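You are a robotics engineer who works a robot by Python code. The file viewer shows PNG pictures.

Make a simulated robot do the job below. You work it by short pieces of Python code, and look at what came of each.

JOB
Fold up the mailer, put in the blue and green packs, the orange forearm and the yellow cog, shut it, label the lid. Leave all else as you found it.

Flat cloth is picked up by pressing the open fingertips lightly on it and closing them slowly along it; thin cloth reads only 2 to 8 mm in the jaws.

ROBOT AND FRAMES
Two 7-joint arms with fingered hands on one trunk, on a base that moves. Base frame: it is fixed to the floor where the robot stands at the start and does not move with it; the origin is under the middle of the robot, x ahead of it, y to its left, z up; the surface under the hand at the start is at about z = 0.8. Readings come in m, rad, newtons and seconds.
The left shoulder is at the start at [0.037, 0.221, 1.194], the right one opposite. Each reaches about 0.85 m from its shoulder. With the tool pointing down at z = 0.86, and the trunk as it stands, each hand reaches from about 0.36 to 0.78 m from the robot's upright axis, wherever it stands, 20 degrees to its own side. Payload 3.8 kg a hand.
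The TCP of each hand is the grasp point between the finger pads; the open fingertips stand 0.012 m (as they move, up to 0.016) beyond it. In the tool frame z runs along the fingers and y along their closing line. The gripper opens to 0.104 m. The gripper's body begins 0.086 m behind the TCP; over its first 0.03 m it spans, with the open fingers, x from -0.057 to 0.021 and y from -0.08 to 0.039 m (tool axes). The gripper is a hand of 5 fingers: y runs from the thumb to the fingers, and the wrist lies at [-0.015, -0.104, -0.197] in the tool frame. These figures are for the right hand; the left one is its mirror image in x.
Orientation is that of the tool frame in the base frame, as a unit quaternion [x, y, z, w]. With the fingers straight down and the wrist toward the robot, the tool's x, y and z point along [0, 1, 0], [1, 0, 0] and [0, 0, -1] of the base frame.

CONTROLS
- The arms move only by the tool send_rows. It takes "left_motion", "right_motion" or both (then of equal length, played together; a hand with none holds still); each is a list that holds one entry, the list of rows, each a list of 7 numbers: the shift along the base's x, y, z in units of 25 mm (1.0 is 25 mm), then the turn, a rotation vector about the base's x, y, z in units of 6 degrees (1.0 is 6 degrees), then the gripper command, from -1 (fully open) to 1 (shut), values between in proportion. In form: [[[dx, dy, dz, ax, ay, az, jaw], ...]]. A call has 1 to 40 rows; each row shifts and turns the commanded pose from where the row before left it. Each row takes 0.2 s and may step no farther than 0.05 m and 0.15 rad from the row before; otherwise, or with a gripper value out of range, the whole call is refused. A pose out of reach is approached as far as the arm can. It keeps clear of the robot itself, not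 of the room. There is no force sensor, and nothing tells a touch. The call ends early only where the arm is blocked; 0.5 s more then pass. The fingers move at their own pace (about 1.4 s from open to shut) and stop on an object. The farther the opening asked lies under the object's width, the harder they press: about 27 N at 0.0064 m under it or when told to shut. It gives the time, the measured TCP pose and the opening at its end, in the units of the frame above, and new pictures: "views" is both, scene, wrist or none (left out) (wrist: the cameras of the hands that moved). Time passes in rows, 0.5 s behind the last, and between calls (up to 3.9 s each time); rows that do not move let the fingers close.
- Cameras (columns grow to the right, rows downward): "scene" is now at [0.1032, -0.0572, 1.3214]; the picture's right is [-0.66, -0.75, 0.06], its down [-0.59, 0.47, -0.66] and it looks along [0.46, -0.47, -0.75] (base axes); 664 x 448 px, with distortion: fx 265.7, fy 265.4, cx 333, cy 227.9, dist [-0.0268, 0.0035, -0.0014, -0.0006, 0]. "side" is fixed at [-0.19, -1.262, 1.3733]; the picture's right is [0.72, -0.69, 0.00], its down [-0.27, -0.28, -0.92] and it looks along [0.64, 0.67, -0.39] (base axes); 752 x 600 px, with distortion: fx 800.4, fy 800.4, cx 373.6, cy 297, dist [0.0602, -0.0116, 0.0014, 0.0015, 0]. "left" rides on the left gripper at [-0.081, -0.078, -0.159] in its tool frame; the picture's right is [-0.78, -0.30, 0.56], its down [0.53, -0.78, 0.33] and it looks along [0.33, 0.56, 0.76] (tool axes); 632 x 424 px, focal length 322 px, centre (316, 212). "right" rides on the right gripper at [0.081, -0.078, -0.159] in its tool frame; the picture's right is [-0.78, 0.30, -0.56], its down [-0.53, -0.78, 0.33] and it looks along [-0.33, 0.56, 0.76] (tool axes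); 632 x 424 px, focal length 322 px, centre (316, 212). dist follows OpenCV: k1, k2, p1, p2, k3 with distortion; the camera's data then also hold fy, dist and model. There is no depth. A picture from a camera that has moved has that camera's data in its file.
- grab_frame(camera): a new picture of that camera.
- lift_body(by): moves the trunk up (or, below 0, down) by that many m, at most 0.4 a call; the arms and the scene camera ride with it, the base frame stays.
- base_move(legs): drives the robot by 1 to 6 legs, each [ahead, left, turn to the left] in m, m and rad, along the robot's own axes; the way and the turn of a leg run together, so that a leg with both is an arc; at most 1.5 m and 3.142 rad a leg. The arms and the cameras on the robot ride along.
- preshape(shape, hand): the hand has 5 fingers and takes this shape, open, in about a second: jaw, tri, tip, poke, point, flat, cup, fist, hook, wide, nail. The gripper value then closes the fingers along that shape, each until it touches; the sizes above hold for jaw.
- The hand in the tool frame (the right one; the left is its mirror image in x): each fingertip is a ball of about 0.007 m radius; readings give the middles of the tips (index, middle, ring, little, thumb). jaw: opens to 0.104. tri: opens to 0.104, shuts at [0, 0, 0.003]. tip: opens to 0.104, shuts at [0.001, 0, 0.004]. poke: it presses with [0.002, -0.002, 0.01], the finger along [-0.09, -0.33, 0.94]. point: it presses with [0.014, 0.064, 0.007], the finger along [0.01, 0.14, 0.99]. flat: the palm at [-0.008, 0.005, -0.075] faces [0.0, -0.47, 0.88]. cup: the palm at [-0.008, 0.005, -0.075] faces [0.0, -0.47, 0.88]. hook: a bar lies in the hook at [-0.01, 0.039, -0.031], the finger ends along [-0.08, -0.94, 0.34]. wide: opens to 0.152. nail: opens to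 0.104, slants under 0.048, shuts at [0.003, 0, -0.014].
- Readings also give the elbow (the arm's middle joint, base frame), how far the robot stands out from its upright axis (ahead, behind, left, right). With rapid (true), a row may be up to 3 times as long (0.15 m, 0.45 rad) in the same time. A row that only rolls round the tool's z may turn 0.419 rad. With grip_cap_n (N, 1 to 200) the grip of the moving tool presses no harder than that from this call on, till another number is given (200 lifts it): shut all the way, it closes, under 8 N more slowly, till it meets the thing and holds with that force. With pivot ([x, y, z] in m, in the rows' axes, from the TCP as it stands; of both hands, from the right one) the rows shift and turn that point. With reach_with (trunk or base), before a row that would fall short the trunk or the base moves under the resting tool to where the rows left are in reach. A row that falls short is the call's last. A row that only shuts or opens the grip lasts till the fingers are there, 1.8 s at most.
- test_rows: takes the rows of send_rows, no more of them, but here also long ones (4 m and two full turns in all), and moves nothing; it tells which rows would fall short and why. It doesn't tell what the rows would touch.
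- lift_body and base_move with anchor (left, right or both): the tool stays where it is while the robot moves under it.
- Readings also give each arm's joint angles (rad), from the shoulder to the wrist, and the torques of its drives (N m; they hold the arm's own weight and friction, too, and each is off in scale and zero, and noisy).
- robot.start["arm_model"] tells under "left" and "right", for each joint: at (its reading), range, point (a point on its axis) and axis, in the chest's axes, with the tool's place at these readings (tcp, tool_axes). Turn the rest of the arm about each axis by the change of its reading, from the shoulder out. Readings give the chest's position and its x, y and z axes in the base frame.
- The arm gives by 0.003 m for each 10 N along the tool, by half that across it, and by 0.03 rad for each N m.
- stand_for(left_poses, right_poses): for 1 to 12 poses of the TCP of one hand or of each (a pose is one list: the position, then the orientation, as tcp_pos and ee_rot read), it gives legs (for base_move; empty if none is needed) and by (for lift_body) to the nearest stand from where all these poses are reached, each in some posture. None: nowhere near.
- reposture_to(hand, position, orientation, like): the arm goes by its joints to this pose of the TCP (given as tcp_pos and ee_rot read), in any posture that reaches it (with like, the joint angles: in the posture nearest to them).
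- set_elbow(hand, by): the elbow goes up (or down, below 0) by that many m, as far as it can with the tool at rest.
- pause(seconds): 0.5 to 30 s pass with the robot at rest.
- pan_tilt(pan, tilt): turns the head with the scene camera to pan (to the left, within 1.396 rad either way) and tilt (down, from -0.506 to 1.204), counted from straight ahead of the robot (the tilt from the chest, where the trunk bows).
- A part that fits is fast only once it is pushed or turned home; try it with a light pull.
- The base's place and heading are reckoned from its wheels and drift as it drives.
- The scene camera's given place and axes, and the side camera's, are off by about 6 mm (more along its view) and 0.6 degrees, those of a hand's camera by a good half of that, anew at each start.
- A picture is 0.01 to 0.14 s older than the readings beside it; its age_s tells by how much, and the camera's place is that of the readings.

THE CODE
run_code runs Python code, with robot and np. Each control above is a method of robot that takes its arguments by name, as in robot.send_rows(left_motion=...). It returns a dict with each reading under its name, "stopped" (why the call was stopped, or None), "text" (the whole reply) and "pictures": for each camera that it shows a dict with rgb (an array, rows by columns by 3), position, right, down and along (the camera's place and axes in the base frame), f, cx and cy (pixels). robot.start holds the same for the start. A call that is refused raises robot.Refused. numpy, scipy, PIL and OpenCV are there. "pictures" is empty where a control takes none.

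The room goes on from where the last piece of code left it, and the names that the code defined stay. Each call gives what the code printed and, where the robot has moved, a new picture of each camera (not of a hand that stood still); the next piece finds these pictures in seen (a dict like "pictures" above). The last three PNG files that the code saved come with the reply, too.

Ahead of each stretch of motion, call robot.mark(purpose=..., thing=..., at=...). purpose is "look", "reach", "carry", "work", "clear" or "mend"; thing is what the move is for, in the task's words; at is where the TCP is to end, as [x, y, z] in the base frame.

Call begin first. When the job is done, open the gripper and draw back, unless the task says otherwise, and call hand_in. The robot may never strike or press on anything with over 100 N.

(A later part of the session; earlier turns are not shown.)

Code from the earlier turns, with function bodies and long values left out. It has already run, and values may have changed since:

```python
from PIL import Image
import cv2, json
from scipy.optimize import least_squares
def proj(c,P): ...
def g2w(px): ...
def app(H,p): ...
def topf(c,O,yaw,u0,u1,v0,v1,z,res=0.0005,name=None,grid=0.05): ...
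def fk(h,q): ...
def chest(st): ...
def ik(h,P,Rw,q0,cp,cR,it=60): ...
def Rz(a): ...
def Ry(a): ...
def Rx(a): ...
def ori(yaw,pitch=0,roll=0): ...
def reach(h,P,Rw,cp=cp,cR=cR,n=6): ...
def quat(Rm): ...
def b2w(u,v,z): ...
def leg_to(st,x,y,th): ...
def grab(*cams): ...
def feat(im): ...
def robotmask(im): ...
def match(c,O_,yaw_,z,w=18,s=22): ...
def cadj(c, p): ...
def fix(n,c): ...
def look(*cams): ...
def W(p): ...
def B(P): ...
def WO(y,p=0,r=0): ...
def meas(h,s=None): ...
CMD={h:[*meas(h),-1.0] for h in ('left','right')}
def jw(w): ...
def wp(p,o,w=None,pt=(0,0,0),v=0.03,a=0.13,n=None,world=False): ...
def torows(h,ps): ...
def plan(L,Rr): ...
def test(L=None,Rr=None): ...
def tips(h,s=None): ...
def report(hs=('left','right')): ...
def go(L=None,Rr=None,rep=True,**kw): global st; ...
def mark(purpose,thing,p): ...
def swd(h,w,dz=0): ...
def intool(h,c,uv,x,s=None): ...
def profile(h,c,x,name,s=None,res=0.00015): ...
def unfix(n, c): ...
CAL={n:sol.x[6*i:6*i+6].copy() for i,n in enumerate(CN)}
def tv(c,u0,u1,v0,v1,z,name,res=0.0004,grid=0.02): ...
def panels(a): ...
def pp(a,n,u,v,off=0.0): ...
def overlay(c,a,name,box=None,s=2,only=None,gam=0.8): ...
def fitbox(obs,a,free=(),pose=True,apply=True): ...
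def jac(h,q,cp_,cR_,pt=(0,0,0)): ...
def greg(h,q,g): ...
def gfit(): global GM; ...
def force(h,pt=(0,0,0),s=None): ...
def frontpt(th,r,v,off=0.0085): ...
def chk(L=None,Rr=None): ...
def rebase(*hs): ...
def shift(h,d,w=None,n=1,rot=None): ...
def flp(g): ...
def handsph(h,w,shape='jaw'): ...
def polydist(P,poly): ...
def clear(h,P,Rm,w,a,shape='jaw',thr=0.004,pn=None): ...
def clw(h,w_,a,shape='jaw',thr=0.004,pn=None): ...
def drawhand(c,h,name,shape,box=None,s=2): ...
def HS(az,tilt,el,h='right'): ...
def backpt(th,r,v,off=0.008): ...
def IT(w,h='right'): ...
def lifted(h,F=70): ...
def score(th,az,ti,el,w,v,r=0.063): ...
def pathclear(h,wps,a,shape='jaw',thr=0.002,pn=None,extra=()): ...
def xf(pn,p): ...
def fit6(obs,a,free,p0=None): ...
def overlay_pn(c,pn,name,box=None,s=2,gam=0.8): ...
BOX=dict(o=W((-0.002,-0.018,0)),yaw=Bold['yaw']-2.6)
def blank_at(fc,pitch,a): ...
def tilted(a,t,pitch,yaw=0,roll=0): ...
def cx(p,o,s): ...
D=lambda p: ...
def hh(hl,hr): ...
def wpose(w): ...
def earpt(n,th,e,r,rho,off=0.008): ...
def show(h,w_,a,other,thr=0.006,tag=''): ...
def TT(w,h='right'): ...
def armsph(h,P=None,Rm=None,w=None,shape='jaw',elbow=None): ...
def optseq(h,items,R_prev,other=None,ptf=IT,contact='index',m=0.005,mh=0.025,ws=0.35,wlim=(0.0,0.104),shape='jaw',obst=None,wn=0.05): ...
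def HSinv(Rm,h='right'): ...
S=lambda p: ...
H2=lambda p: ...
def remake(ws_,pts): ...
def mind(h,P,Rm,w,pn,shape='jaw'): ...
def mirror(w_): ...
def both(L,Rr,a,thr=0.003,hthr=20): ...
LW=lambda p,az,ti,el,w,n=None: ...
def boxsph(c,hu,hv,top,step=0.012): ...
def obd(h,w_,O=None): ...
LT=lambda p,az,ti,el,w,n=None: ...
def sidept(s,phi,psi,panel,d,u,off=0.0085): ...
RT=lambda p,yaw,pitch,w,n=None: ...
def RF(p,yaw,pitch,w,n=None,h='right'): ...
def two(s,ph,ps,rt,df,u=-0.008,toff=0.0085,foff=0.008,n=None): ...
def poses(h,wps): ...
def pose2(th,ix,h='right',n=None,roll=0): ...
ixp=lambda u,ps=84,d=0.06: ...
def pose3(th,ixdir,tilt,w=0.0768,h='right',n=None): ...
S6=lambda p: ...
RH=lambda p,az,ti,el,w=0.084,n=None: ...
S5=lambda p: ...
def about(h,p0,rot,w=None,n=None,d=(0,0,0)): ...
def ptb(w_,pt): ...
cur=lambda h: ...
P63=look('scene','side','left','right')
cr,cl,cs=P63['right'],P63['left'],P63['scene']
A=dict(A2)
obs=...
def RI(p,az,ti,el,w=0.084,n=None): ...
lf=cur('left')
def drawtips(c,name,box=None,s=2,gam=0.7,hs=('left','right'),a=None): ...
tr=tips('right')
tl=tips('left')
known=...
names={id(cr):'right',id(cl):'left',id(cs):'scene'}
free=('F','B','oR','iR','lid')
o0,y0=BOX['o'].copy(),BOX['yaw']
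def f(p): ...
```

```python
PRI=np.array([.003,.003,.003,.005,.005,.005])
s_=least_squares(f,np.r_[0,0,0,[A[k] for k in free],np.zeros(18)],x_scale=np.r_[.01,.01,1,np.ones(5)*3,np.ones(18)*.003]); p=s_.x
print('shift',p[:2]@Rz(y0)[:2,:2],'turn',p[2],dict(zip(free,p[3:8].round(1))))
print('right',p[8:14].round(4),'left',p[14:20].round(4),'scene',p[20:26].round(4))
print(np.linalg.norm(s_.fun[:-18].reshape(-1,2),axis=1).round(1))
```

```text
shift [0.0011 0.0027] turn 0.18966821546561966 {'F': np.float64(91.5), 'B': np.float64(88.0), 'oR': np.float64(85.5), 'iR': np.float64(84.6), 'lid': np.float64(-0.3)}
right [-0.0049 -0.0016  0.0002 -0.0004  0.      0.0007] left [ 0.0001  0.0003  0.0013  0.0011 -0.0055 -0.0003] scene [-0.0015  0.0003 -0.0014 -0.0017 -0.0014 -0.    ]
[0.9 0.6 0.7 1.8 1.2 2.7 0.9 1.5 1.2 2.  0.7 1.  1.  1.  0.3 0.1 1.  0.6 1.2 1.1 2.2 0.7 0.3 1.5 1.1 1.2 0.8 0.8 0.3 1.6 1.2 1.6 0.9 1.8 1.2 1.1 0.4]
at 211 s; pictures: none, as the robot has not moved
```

```python
CAL['right']=CAL['right']+p[8:14]; CAL['left']=CAL['left']+p[14:20]*0.5; CAL['scene']=CAL['scene']+p[20:26]*0.5
BOX['o']=o0+np.array([p[0],p[1],0]); BOX['yaw']=y0+p[2]; A.update(F=90,B=88,oR=89,iR=85,lid=0)
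report(('right',))
seq=[RI((0.016,-0.1228,0.06),82,30,-3),RI((0.016,-0.1228,0.06),90,30,-3),RH((-0.052,-0.1238,0.06),88.5,30,-1),
 RH((-0.052,-0.1238,0.06),88,20,15),RH((-0.052,-0.1238,0.06),88,14,32),RH((-0.05,-0.1238,0.06),92,24,50,0.08),RH((-0.038,-0.1238,0.06),92,43,72,0.073),RH((-0.02,-0.1245,0.06),90,59,88,0.066)]
t2=two(-1,89,90,0.06,0.058,toff=0.007); print(t2[1:],B(t2[0]['P']))
seq.append(t2[0])
for w_ in seq:
    w=wpose(w_)[2]; show('right',w_,A,lf,thr=0.008,tag=str(ptb(w_,IT(w,'right')).round(3)))
chk(None,seq)
```

```text
right tcp [-0.0338 -0.1177  0.0592] err mm [-0.1 -0.8  0.1] deg 0.3 w 0.084 
   index [ 0.0165 -0.1258  0.0599] thumb [-0.0811 -0.1009  0.0598] elbow [-0.43 -0.45  0.25] 
   q [-0.571, 0.677, -0.251, 2.15, -0.129, -0.241, 1.817] tau [1.95, 3.52, 2.25, 4.5, -0.28, 1.39, 0.02]
(23, np.float64(0.06)) [-0.008  -0.1245  0.0609]
[ 0.016 -0.123  0.06 ] [ 0.016 -0.123  0.06 ] 0.358 (181, 'thumb_tip', 'index_tip') {'F:thumb': 5, 'F:thumb_tip': -1, 'eFR:thumb': 5, 'eFR:thumb_tip': -1, 'eBR:index_tip': 2, 'oR:middle_tip': 6, 'oR:thumb': 2, 'oR:index_tip': -2, 'oR:thumb_tip': -1, 'sR:thumb': 6, 'sR:thumb_tip': 7}
[ 0.016 -0.123  0.06 ] [ 0.016 -0.123  0.06 ] 0.372 (181, 'thumb_tip', 'index_tip') {'F:thumb_tip': 6, 'eFR:thumb_tip': 6, 'eBR:index_tip': 2, 'oR:middle_tip': 6, 'oR:index_tip': -2, 'oR:thumb_tip': 3}
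[ 0.047 -0.123  0.063] [-0.052 -0.124  0.06 ] 0.389 (175, 'index_tip', 'index_tip') {'eFR:thumb_tip': 3, 'eBR:index_tip': 3, 'oR:middle_tip': 6, 'oR:index_tip': -2, 'oR:thumb_tip': -2, 'sR:index_tip': 5}
[ 0.042 -0.115  0.089] [-0.052 -0.124  0.06 ] 0.43 (172, 'index_tip', 'index_tip') {'eFR:thumb_tip': 3, 'eBR:middle_tip': 0, 'oR:ring_tip': 5, 'oR:middle_tip': -5, 'oR:index_tip': 6, 'oR:thumb_tip': -2, 'sR:middle_tip': -5, 'sR:index_tip': 1, 'sR:thumb_tip': 8, 'iR:middle_tip': 2, 'iR:index_tip': 1}
[ 0.029 -0.111  0.116] [-0.052 -0.124  0.06 ] 0.464 (175, 'index_tip', 'middle_tip') {'eFR:thumb_tip': 3, 'oR:ring_tip': 6, 'oR:thumb_tip': -2, 'sR:ring_tip': 4, 'sR:thumb_tip': 8, 'iR:ring_tip': 4}
[ 0.005 -0.09   0.13 ] [-0.05  -0.124  0.06 ] 0.461 (167, 'index_tip', 'ring_tip') {'eFR:thumb_tip': 2, 'oR:thumb_tip': -2, 'sR:thumb_tip': 7}
[-0.019 -0.064  0.122] [-0.038 -0.124  0.06 ] 0.437 (150, 'index_tip', 'ring_tip') {'eFR:thumb_tip': 2, 'oR:thumb_tip': -2, 'sR:thumb_tip': 6}
[-0.023 -0.054  0.101] [-0.02  -0.124  0.06 ] 0.426 (134, 'thumb_tip', 'ring_tip') {'eFR:thumb_tip': 3, 'oR:thumb': 6, 'oR:thumb_tip': -2, 'sR:thumb': 6, 'sR:thumb_tip': 5, 'iR:middle_tip': 5, 'iR:index_tip': 6}
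[-0.014 -0.055  0.09 ] [-0.008 -0.125  0.061] 0.426 (126, 'index_tip', 'ring_tip') {'eFR:thumb_tip': 3, 'oR:thumb': 4, 'oR:thumb_tip': -2, 'sR:thumb': 4, 'sR:thumb_tip': 3, 'iR:ring_tip': -2, 'iR:middle_tip': -6, 'iR:index_tip': -5}
23 rows: ok
at 211 s; pictures: scene, side
```

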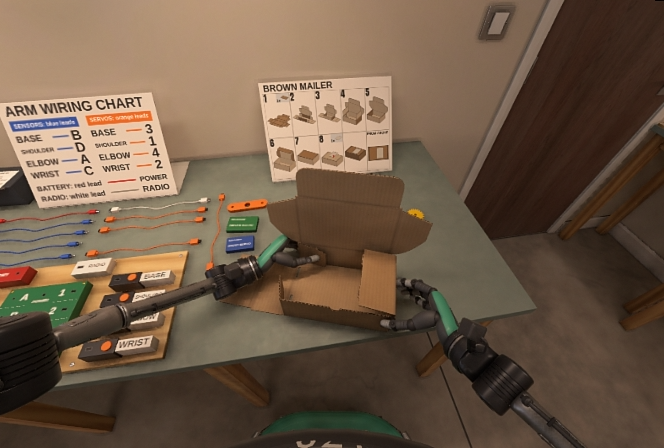

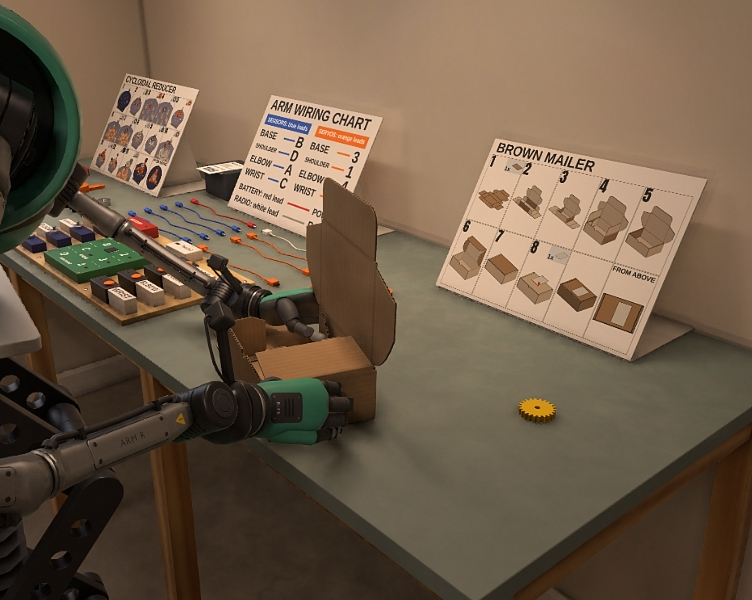

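```python
s1=[RI((0.0165,-0.1228,0.06),76,30,-3,n=2),RI((0.0155,-0.1228,0.06),82,30,-3),RI((0.0155,-0.1228,0.06),88.5,30,-3),RH((-0.052,-0.1238,0.06),89.5,30,-1,n=3)]
mark('reach','mailer: right side wall',s1[-1])
go(None,s1)
print(force('left'),force('right'))
P64=look('scene','side','left','right')
overlay(P64['right'],A,'b.png',s=2,gam=0.7)
overlay(P64['left'],A,'c.png',s=2,gam=0.6)
overlay(P64['scene'],A,'a.png',box=(270,200,470,350),s=5,gam=0.7)
```

```text
right tcp [-0.0026 -0.131   0.0596] err mm [-0.6 -4.  -1. ] deg 0.2 w 0.084 
   index [ 0.0479 -0.1249  0.0617] thumb [-0.0569 -0.1293  0.0578] elbow [-0.31 -0.51  0.3 ] 
   q [-0.182, 1.08, -0.557, 1.976, 0.113, 0.003, 1.873] tau [8.41, 6.44, 4.45, 3.98, 0.09, 1.82, 0.07]
(array([5.5, 5.2, 8.2]), array([ 0.95,  0.19, -0.3 , -0.04, -0.11,  0.02, -0.08])) (array([-4.6, -5.5, -0.4]), array([ 0.8 , -0.15, -0.48, -1.21, -0.01,  0.25, -0.08]))
at 213 s; pictures: scene, right, left, side, b.png, c.png, a.png
```

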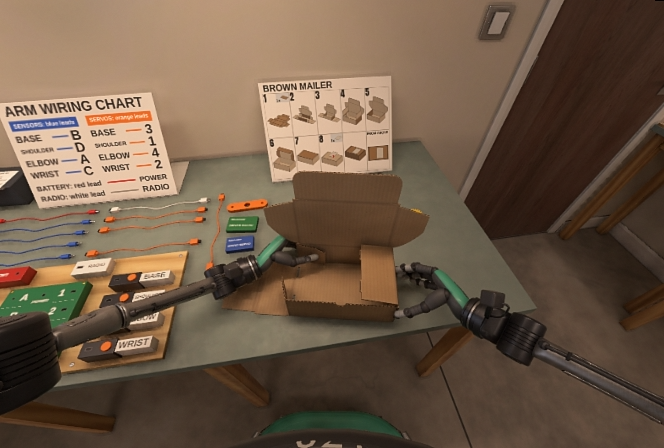

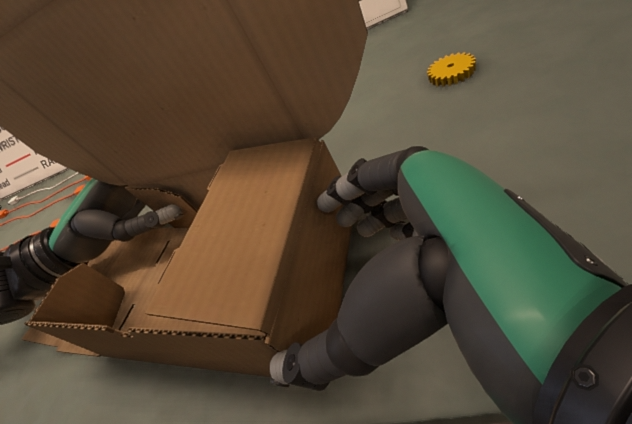

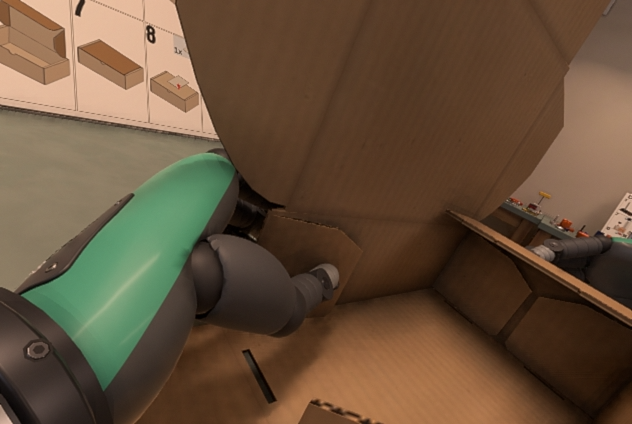

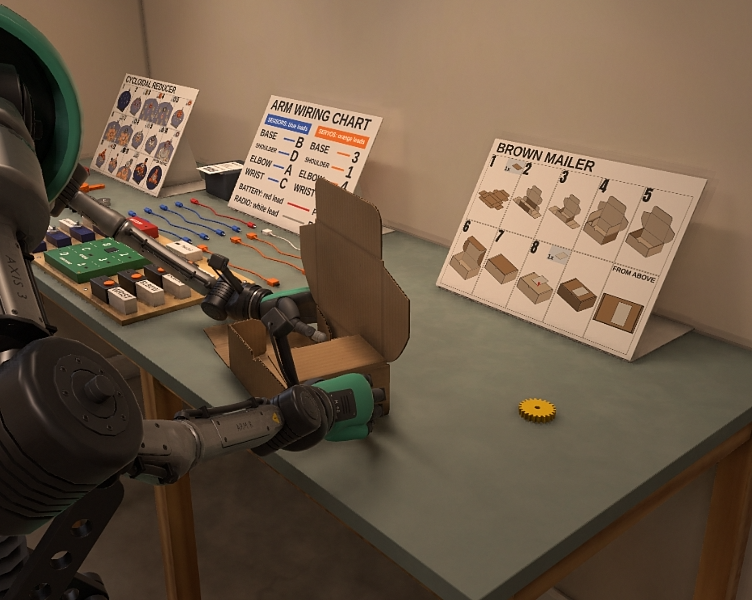

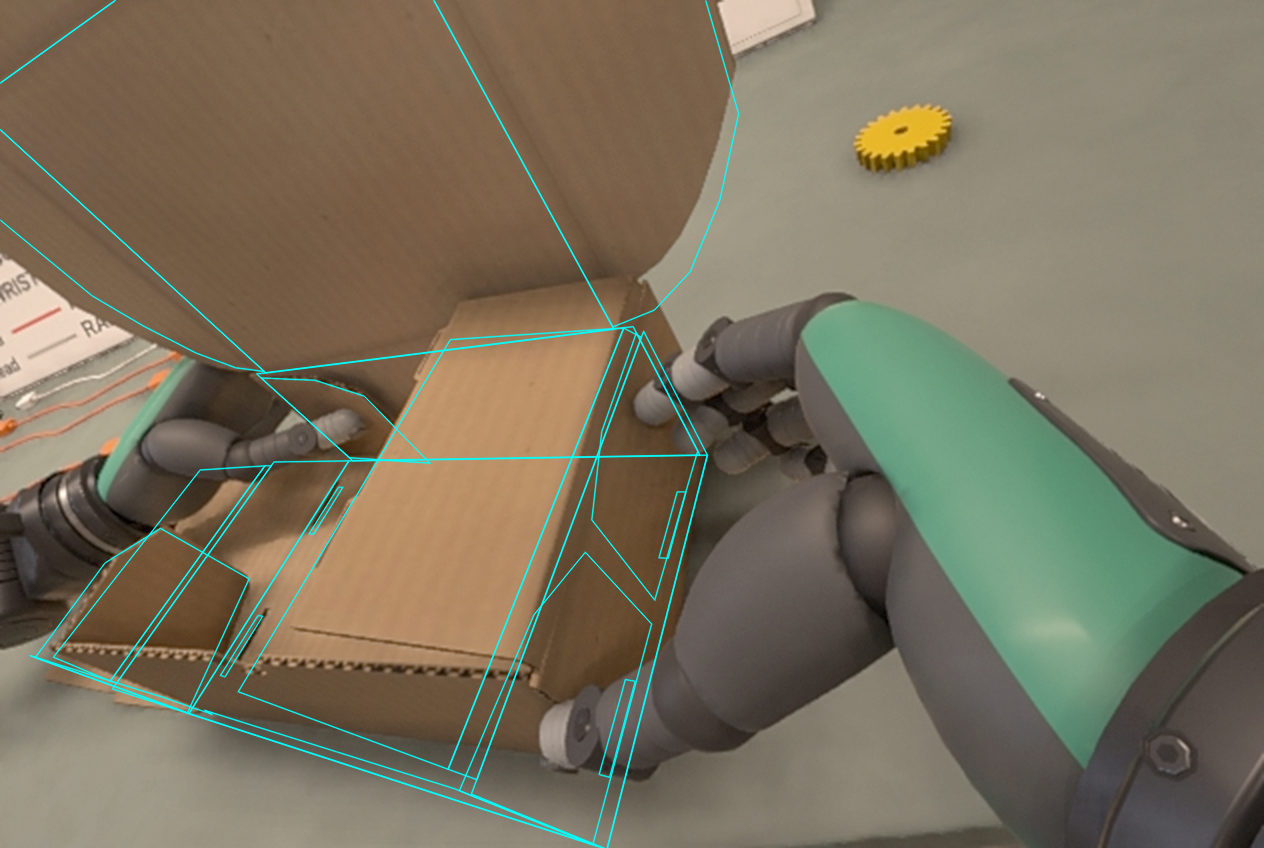

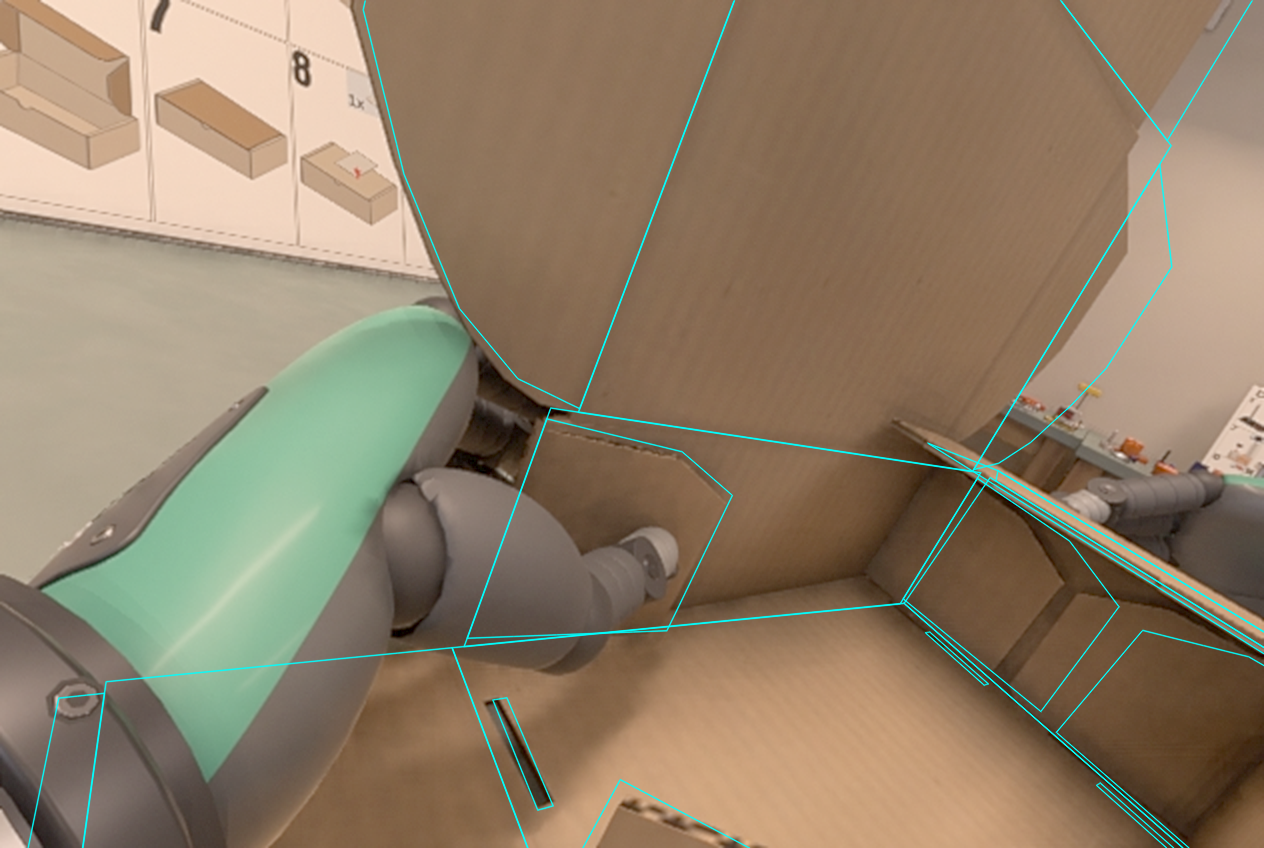

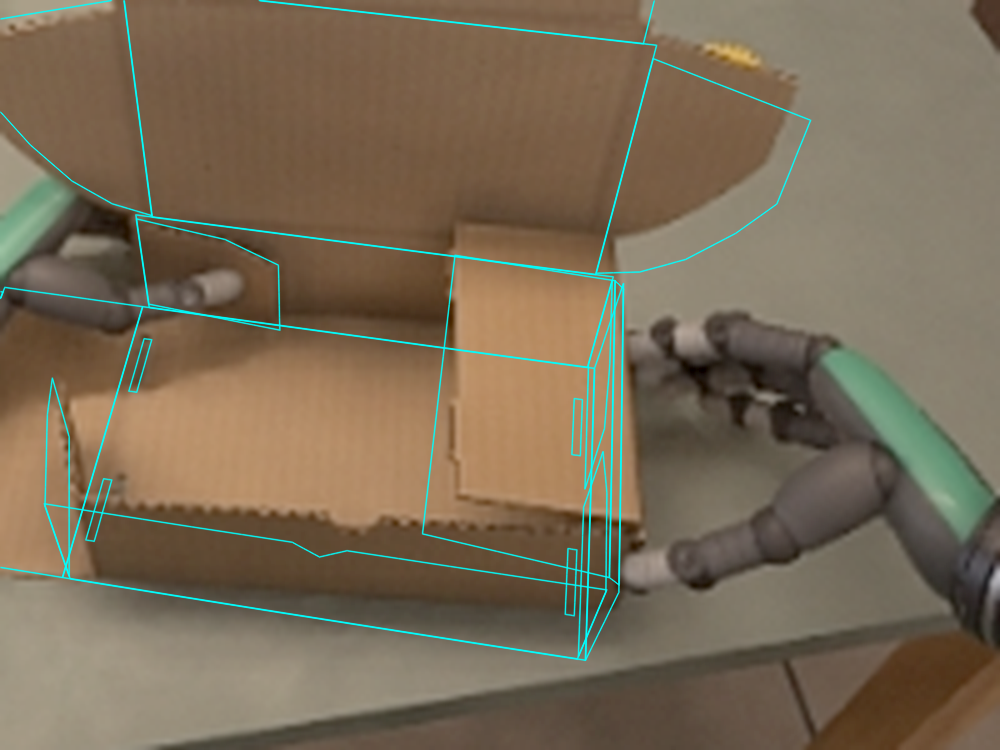

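```python
drawtips(P64['right'],'b.png',s=2,gam=0.55)
overlay(P64['left'],None,'c.png',s=2,gam=0.5)
overlay(P64['scene'],None,'a.png',box=(270,200,470,350),s=5,gam=0.7)
```

```text
at 213 s; pictures: b.png, c.png, a.png
```

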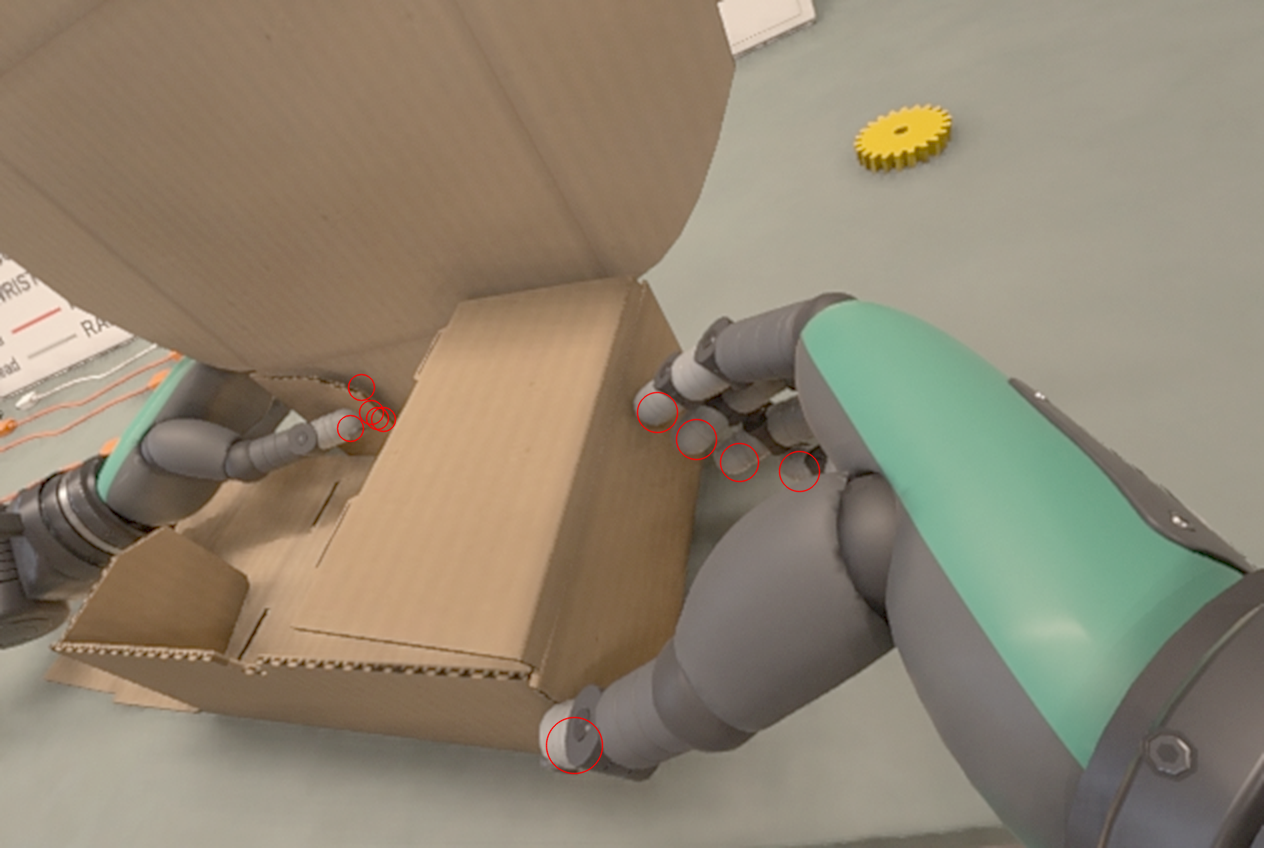

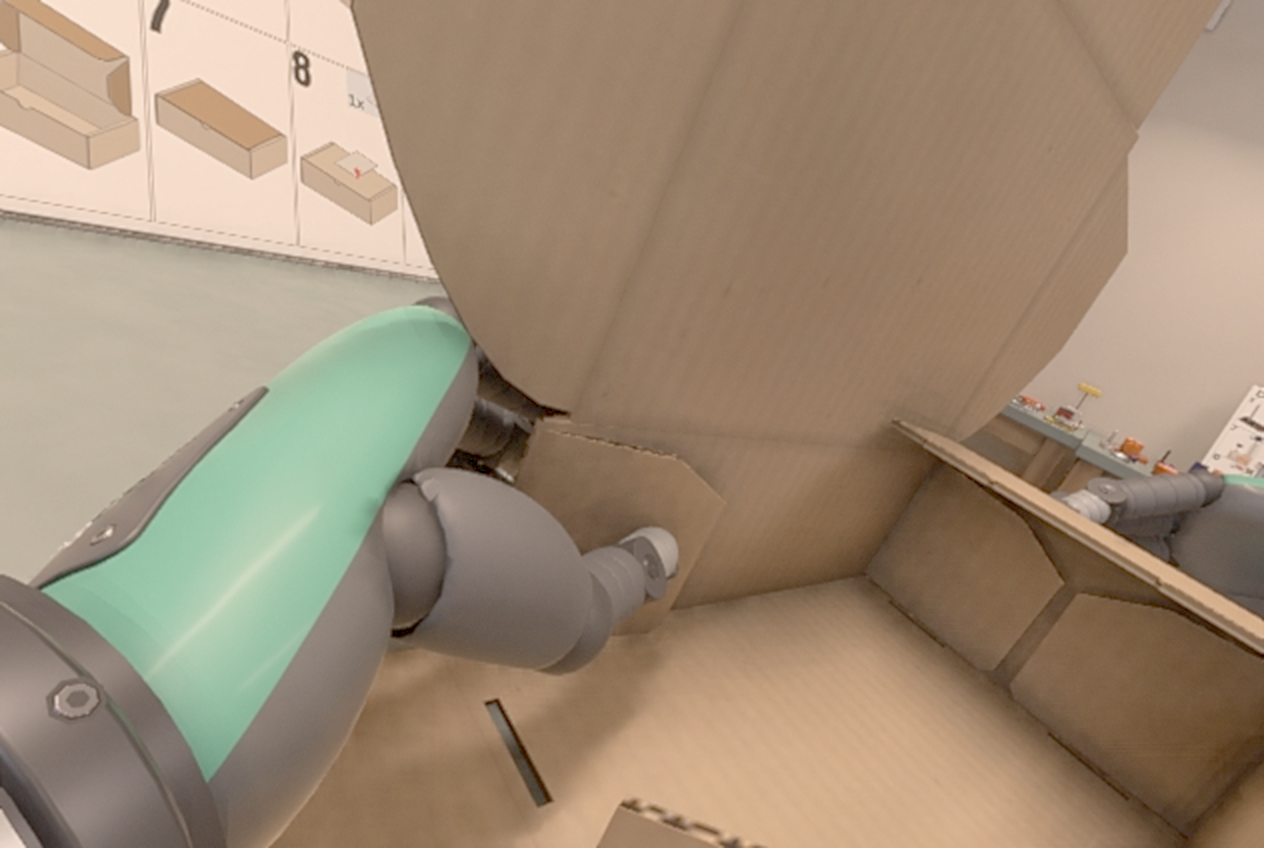

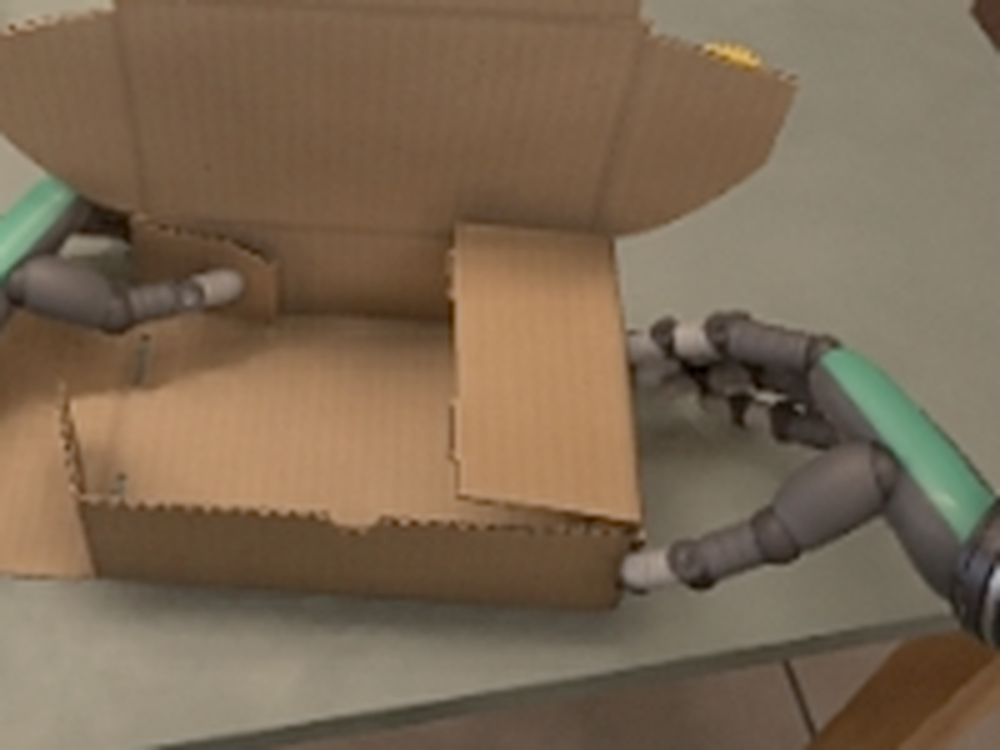

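```python
cr,cl,cs=P64['right'],P64['left'],P64['scene']
obs=[(cr,H2((338,481)),'base',.055,.109),(cr,H2((312,527)),'base',.024,.109),(cr,H2((268,608)),'base',-.024,.109),(cr,H2((199,712)),'base',-.074,.1165),
(cr,H2((531,676)),'F',-.149,-.113),(cr,H2((54,648)),'F',-.149,.113),(cr,H2((461,301)),'iR',.068,-.272),(cr,H2((293,628)),'iR',-.068,-.272),(cr,H2((628,277)),'iR',.071,-.198),(cr,H2((520,661)),'iR',-.071,-.198),(cr,H2((646,282)),'oR',.074,-.191),
(cl,H2((492,701)),'base',.055,.109),(cl,H2((545,803)),'base',.024,.109),(cl,H2((890,600)),'base',.055,-.109),(cl,H2((945,647)),'base',.024,-.109),(cl,H2((1049,734)),'base',-.024,-.109),(cl,H2((1128,799)),'base',-.055,-.109),
(cl,H2((1138,130)),'lid',.293,-.105),(cl,H2((570,414)),'B',.149,.105),(cl,H2((893,421)),'iR',.068,-.272),
(cl,H2((992,671)),'eBR',.077,-.183),(cl,H2((1063,584)),'eBR',.131,-.183),(cl,H2((1009,689)),'eFR',-.077,-.183),(cl,H2((1079,594)),'eFR',-.131,-.183),
(cs,S5((80,497)),'F',-.149,.113),(cs,S5((95,576)),'base',-.074,.1165),(cs,S5((615,607)),'base',-.074,-.1165),(cs,S5((457,224)),'iR',.068,-.272),(cs,S5((458,496)),'iR',-.068,-.272),(cs,S5((146,336)),'base',.055,.109),(cs,S5((122,474)),'base',-.024,.109),(cs,S5((797,80)),'flR',.263,-.171)]
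fitbox(obs,A,free=('F','B','oR','iR','lid'))
print(BOX); report(); print(HSinv(CMD['right'][1],'right'),HSinv(CMD['left'][1],'left'))
print(ptb(shift('right',(0,0,0),0.084),IT(0.084,'right')),ptb(shift('right',(0,0,0),0.084),TT(0.084)))
print(force('left'),force('right'))
```

```text
shift [ 0.0125 -0.0032] turn 5.62 {'F': np.float64(92.0), 'B': np.float64(91.3), 'oR': np.float64(88.6), 'iR': np.float64(83.7), 'lid': np.float64(-0.6)} res [1.9 2.2 2.6 2.3 1.4 1.9 3.6 3.2 4.2 4.3 3.4 3.2 2.2 2.1 2.1 2.9 1.5 3.  0.5 2.7 2.8 2.3 3.1 3.6 1.5 1.7 1.2 1.  0.9 0.2 0.7 0.9]
{'o': array([ 0.4429, -0.4604,  0.8014]), 'yaw': np.float64(-15.276713052466029)}
left tcp [0.0674 0.0671 0.0406] err mm [5.8 3.2 2.5] deg 0.3 w 0.0098 
   index [0.0791 0.0596 0.05  ] thumb [0.061  0.0665 0.0396] elbow [-0.26  0.38  0.26] 
   q [0.696, 0.641, -1.382, 1.133, 0.358, 0.709, 1.564] tau [6.63, 0.79, 0.42, 4.24, -1.33, 0.47, -0.17]
right tcp [-0.0275 -0.1258  0.0596] err mm [-1. -4. -1.] deg 0.2 w 0.084 
   index [ 0.0234 -0.1246  0.0617] thumb [-0.0814 -0.1187  0.0578] elbow [-0.37 -0.47  0.3 ] 
   q [-0.182, 1.08, -0.557, 1.976, 0.113, 0.003, 1.873] tau [8.41, 6.44, 4.45, 3.98, 0.09, 1.82, 0.07]
[84. 30. -1.] [88. 19. 23.]
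[ 0.0229 -0.121   0.063 ] [-0.076  -0.1137  0.06  ]
(array([6. , 4.7, 8.2]), array([ 0.95,  0.19, -0.3 , -0.04, -0.11,  0.02, -0.08])) (array([-5.1, -5. , -0.4]), array([ 0.8 , -0.15, -0.48, -1.21, -0.01,  0.25, -0.08]))
at 213 s; pictures: none, as the robot has not moved
```

```python
s1=[RI((0.020,-0.1228,0.061),94,30,-2,n=3),RH((-0.052,-0.1275,0.06),92,30,-1,n=3),RH((-0.05,-0.1238,0.06),89,30,-1,n=1)]
for w_ in s1: print(ptb(w_,IT(0.084,'right')),ptb(w_,TT(0.084)))
mark('reach','mailer: right side wall',s1[-1])
go(None,s1)
print(force('left'),force('right'))
P65=look('scene','side','left','right')
drawtips(P65['right'],'b.png',s=2,gam=0.55,a=A)
overlay(P65['left'],A,'c.png',s=2,gam=0.5)
overlay(P65['scene'],A,'a.png',box=(270,200,470,350),s=5,gam=0.7)
```

```text
[ 0.02   -0.1228  0.061 ] [-0.0787 -0.1321  0.0594]
[ 0.0469 -0.1208  0.063 ] [-0.052  -0.1275  0.06  ]
[ 0.0491 -0.1223  0.063 ] [-0.05   -0.1238  0.06  ]
right tcp [ 0.     -0.1294  0.0613] err mm [ 0.1 -2.   0.7] deg 0.3 w 0.0831 
   index [ 0.0507 -0.124   0.0632] thumb [-0.0503 -0.1253  0.0606] elbow [-0.33 -0.48  0.32] 
   q [0.209, 1.162, -0.913, 1.85, 0.12, 0.112, 1.988] tau [8.25, 7.32, 4.32, 2.97, -0.07, 1.69, 0.02]
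(array([ 2.4,  5.6, 10.5]), array([-0.01, -0.1 , -0.01, -0.12,  0.02,  0.04, -0.09])) (array([ 0.7, -1.9, -1. ]), array([ 0.79, -0.42, -0.31, -1.11, -0.17,  0.21, -0.05]))
at 215 s; pictures: scene, right, side, b.png, c.png, a.png
```

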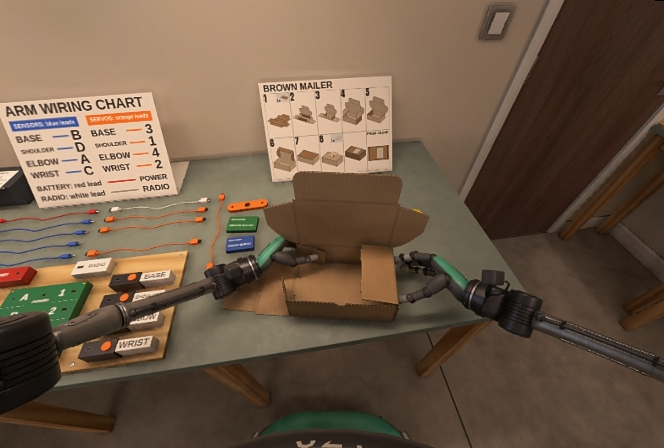

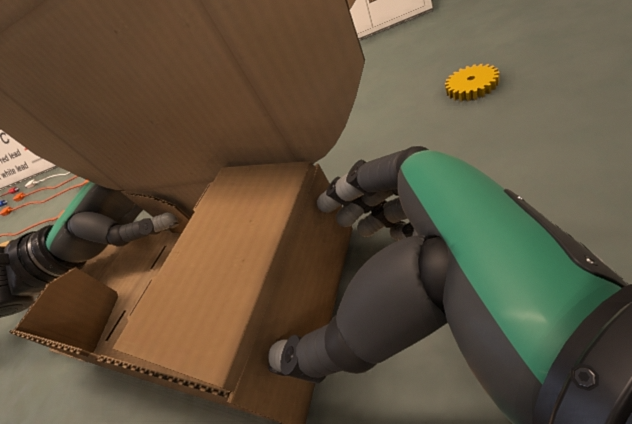

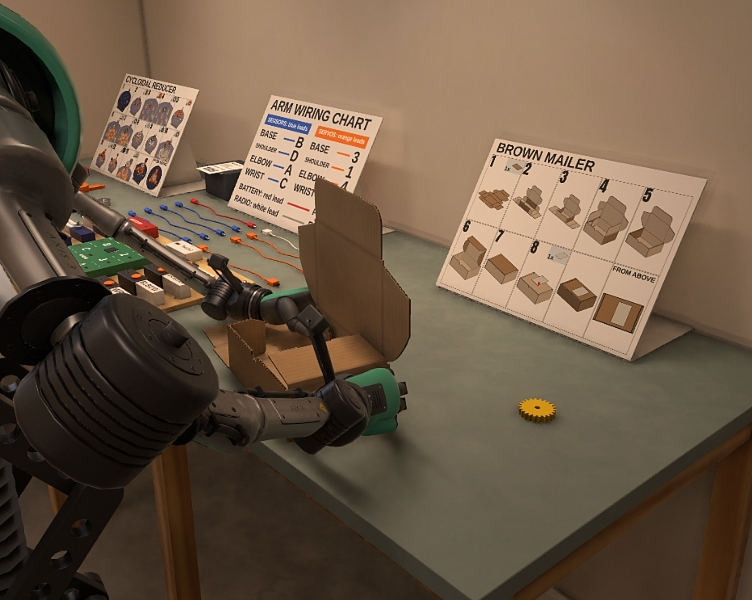

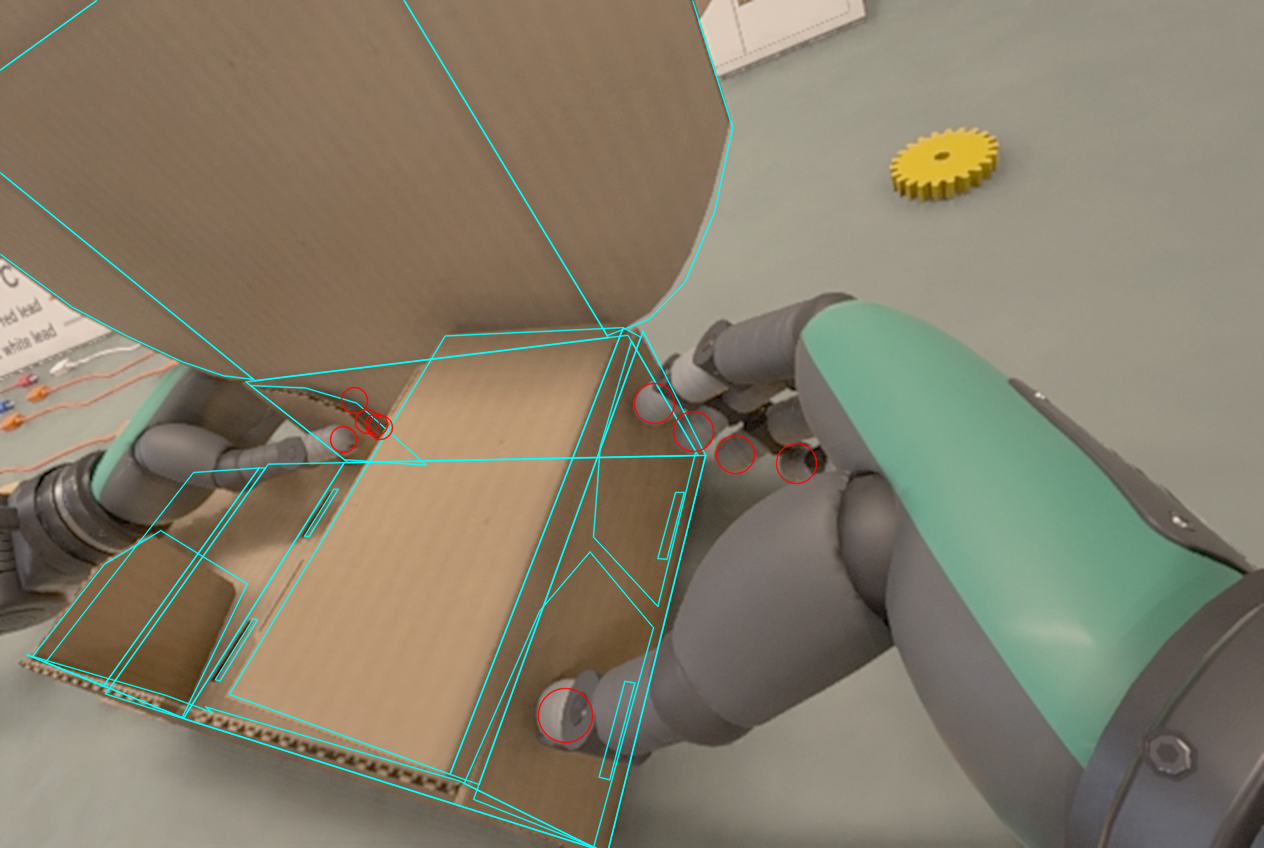

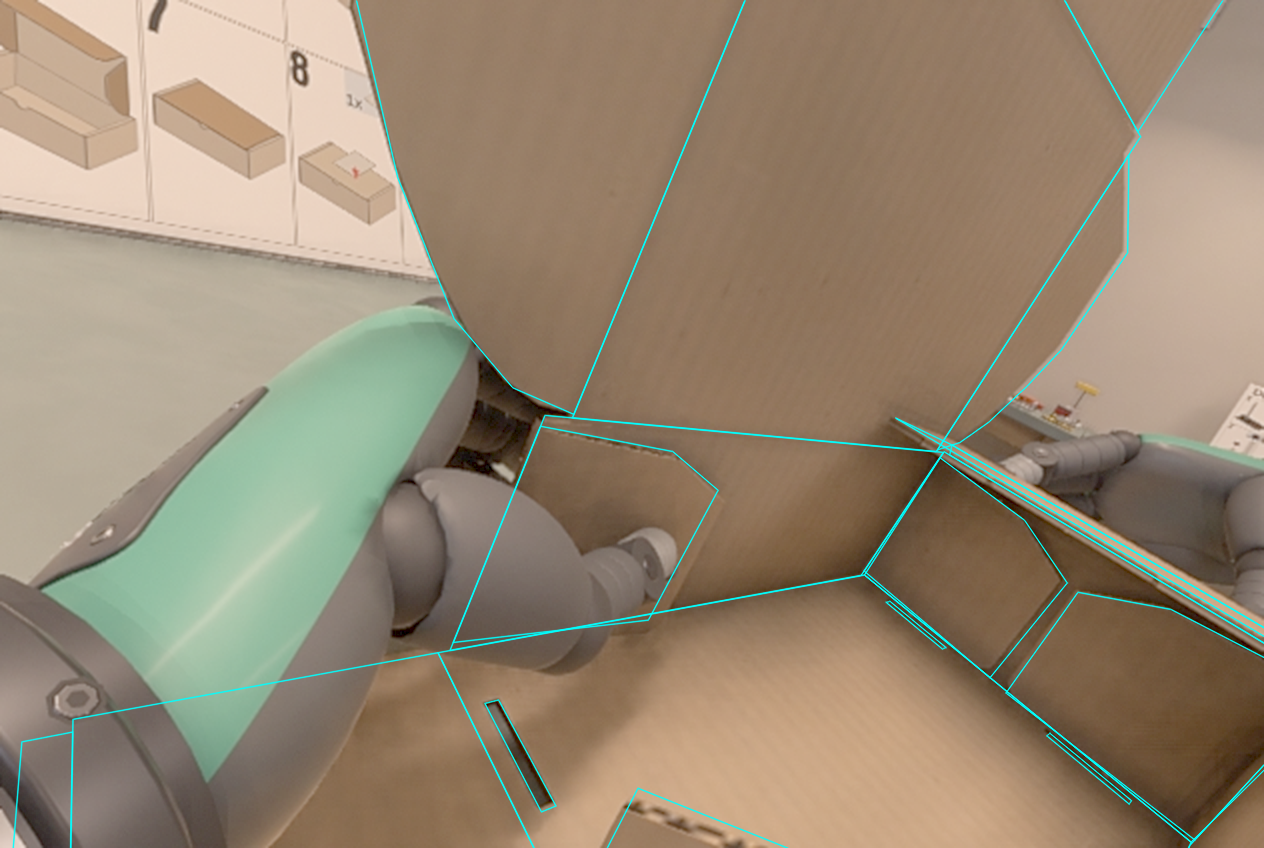

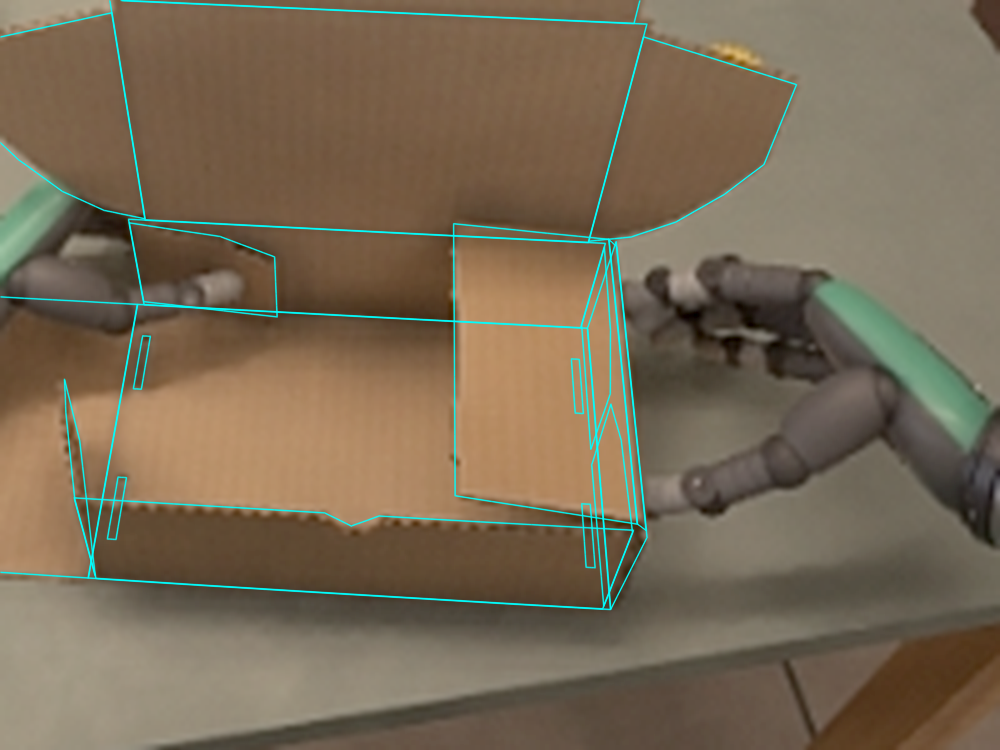

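```python
A.update(F=90.5,B=91,oR=90)
lf=cur('left'); vt=-0.1235
seq=[RH((-0.05,vt,0.06),82,24,14),RH((-0.05,vt,0.06),79,20,31),RH((-0.047,vt,0.06),85,25,50,0.08),RH((-0.038,vt,0.06),91,42,71,0.073),RH((-0.026,vt,0.06),90,57,87,0.067)]
t2=two(-1,90,90,0.059,0.06,u=-0.018,toff=0.007); print(t2[1:],B(t2[0]['P']))
seq.append(t2[0])
for w_ in seq:
    w=wpose(w_)[2]; show('right',w_,A,lf,thr=0.008,tag=str(ptb(w_,IT(w,'right')).round(3)))
chk(None,seq)
for ph,ps,rt,df in [(90,112,0.056,0.057),(90,135,0.048,0.055),(90,155,0.04,0.053),(90,170,0.032,0.05)]:
    t=two(-1,ph,ps,rt,df,u=-0.014,toff=0.007,foff=0.009); print(t[1:]); show('right',t[0],dict(A,oR=ph,iR=ps),lf,thr=0.008)
```

```text
(23, np.float64(0.062)) [-0.018  -0.1235  0.06  ]
[ 0.046 -0.124  0.087] [-0.05  -0.123  0.06 ] 0.434 (177, 'index_tip', 'index_tip') {'eFR:thumb_tip': 2, 'oR:middle_tip': 6, 'oR:index_tip': 6, 'oR:thumb_tip': -1, 'sR:middle_tip': 7, 'sR:index_tip': 5, 'iR:index_tip': 6}
[ 0.034 -0.119  0.112] [-0.05  -0.123  0.06 ] 0.455 (181, 'index_tip', 'middle_tip') {'eFR:thumb_tip': 2, 'oR:thumb_tip': -1}
[ 0.012 -0.095  0.129] [-0.047 -0.124  0.06 ] 0.474 (169, 'index_tip', 'middle_tip') {'eFR:thumb_tip': 2, 'oR:thumb_tip': -1, 'sR:thumb_tip': 8}
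[-0.016 -0.065  0.122] [-0.038 -0.123  0.06 ] 0.469 (148, 'index_tip', 'ring_tip') {'eFR:thumb_tip': 2, 'oR:thumb_tip': -2, 'sR:thumb_tip': 7}
[-0.028 -0.054  0.104] [-0.026 -0.124  0.06 ] 0.457 (134, 'index_tip', 'ring_tip') {'eFR:thumb_tip': 2, 'oR:thumb': 6, 'oR:thumb_tip': -2, 'sR:thumb': 6, 'sR:thumb_tip': 5, 'iR:middle_tip': 8}
[-0.024 -0.052  0.088] [-0.018 -0.123  0.06 ] 0.449 (124, 'index_tip', 'ring_tip') {'eFR:thumb_tip': 2, 'oR:thumb': 4, 'oR:thumb_tip': -2, 'sR:thumb': 4, 'sR:thumb_tip': 4, 'iR:index': 8, 'iR:index_tip': -6, 'iR:ring_tip': -4, 'iR:middle_tip': -7, 'iR:middle': 7}
19 rows: ok
(9, np.float64(0.055))
 [-0.014 -0.124  0.057] 0.438 (117, 'index_tip', 'little_tip') {'eFR:thumb': 7, 'eFR:thumb_tip': 2, 'oR:thumb': 1, 'oR:thumb_tip': -2, 'sR:thumb': 1, 'sR:thumb_tip': 5, 'iR:ring_tip': 4, 'iR:middle_tip': 1, 'iR:index_tip': 1}
(-2, np.float64(0.044))
 [-0.014 -0.124  0.049] 0.436 (118, 'index_tip', 'little') {'eFR:thumb': 2, 'eFR:thumb_tip': 2, 'oR:thumb': -1, 'oR:thumb_tip': -2, 'sR:thumb': 0, 'iR:ring_tip': 4, 'iR:middle_tip': 1, 'iR:thumb': 7, 'iR:index_tip': 1}
(-9, np.float64(0.03))
 [-0.014 -0.124  0.041] 0.438 (117, 'index_tip', 'little') {'eFR:thumb': 1, 'eFR:thumb_tip': 2, 'oR:thumb': -2, 'oR:thumb_tip': -2, 'sR:thumb': -1, 'iR:ring_tip': 3, 'iR:middle_tip': 1, 'iR:thumb': 6, 'iR:index_tip': 1}
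(-6, np.float64(0.017))
 [-0.014 -0.124  0.033] 0.441 (127, 'index_tip', 'little') {'eFR:thumb': 3, 'eFR:thumb_tip': 2, 'oR:thumb': 0, 'oR:thumb_tip': -2, 'sR:thumb': 5, 'iR:ring_tip': 2, 'iR:middle_tip': 1, 'iR:little_tip': 6, 'iR:index_tip': 1}
at 215 s; pictures: scene, side
```

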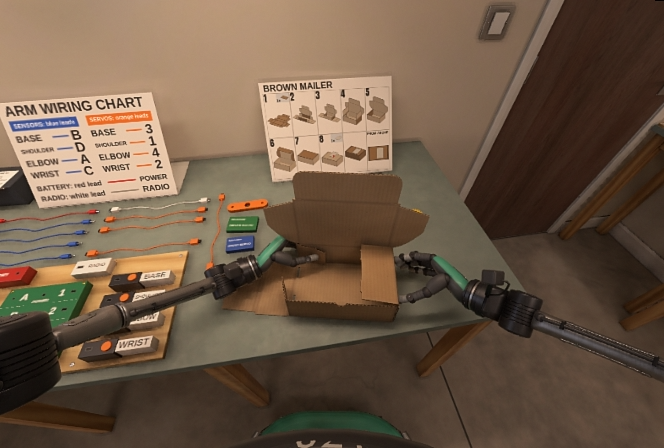

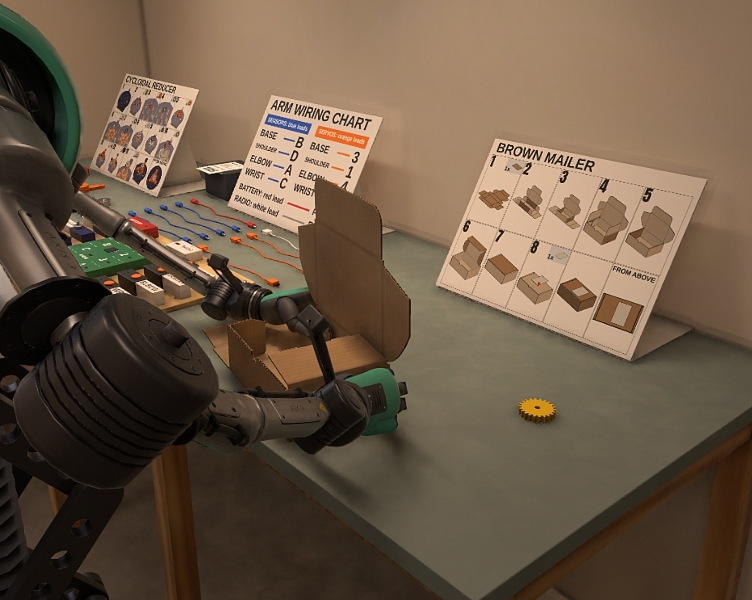

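```python
for w_ in seq: w_['a']=0.1
mark('reach','mailer: right inner wall',seq[-1])
go(None,seq+[1])
print(force('left'),force('right'))
P66=look('scene','side','left','right')
A.update(iR=90)
drawtips(P66['right'],'b.png',s=2,gam=0.55,a=A)
overlay(P66['left'],A,'c.png',s=2,gam=0.5)
overlay(P66['scene'],A,'a.png',box=(270,200,470,350),s=5,gam=0.7)
```

```text
right tcp [-0.0166 -0.0888  0.0777] err mm [ 1.4 -0.4  0.2] deg 0.3 w 0.064 
   index [-0.0226 -0.0523  0.0884] thumb [-0.0163 -0.1243  0.0599] elbow [-0.26 -0.45  0.31] 
   q [0.614, 0.993, -1.009, 1.728, -1.054, 0.843, 1.737] tau [10.78, 5.97, 5.17, 2.09, 1.04, -0.39, 0.02]
(array([1.9, 4.1, 8.8]), array([ 0.24,  0.01, -0.19, -0.04,  0.02,  0.04, -0.1 ])) (array([-1. , -1.3,  0.6]), array([ 0.53,  0.44, -0.79, -0.35,  0.17, -0.05, -0.04]))
at 220 s; pictures: scene, right, side, b.png, c.png, a.png
```

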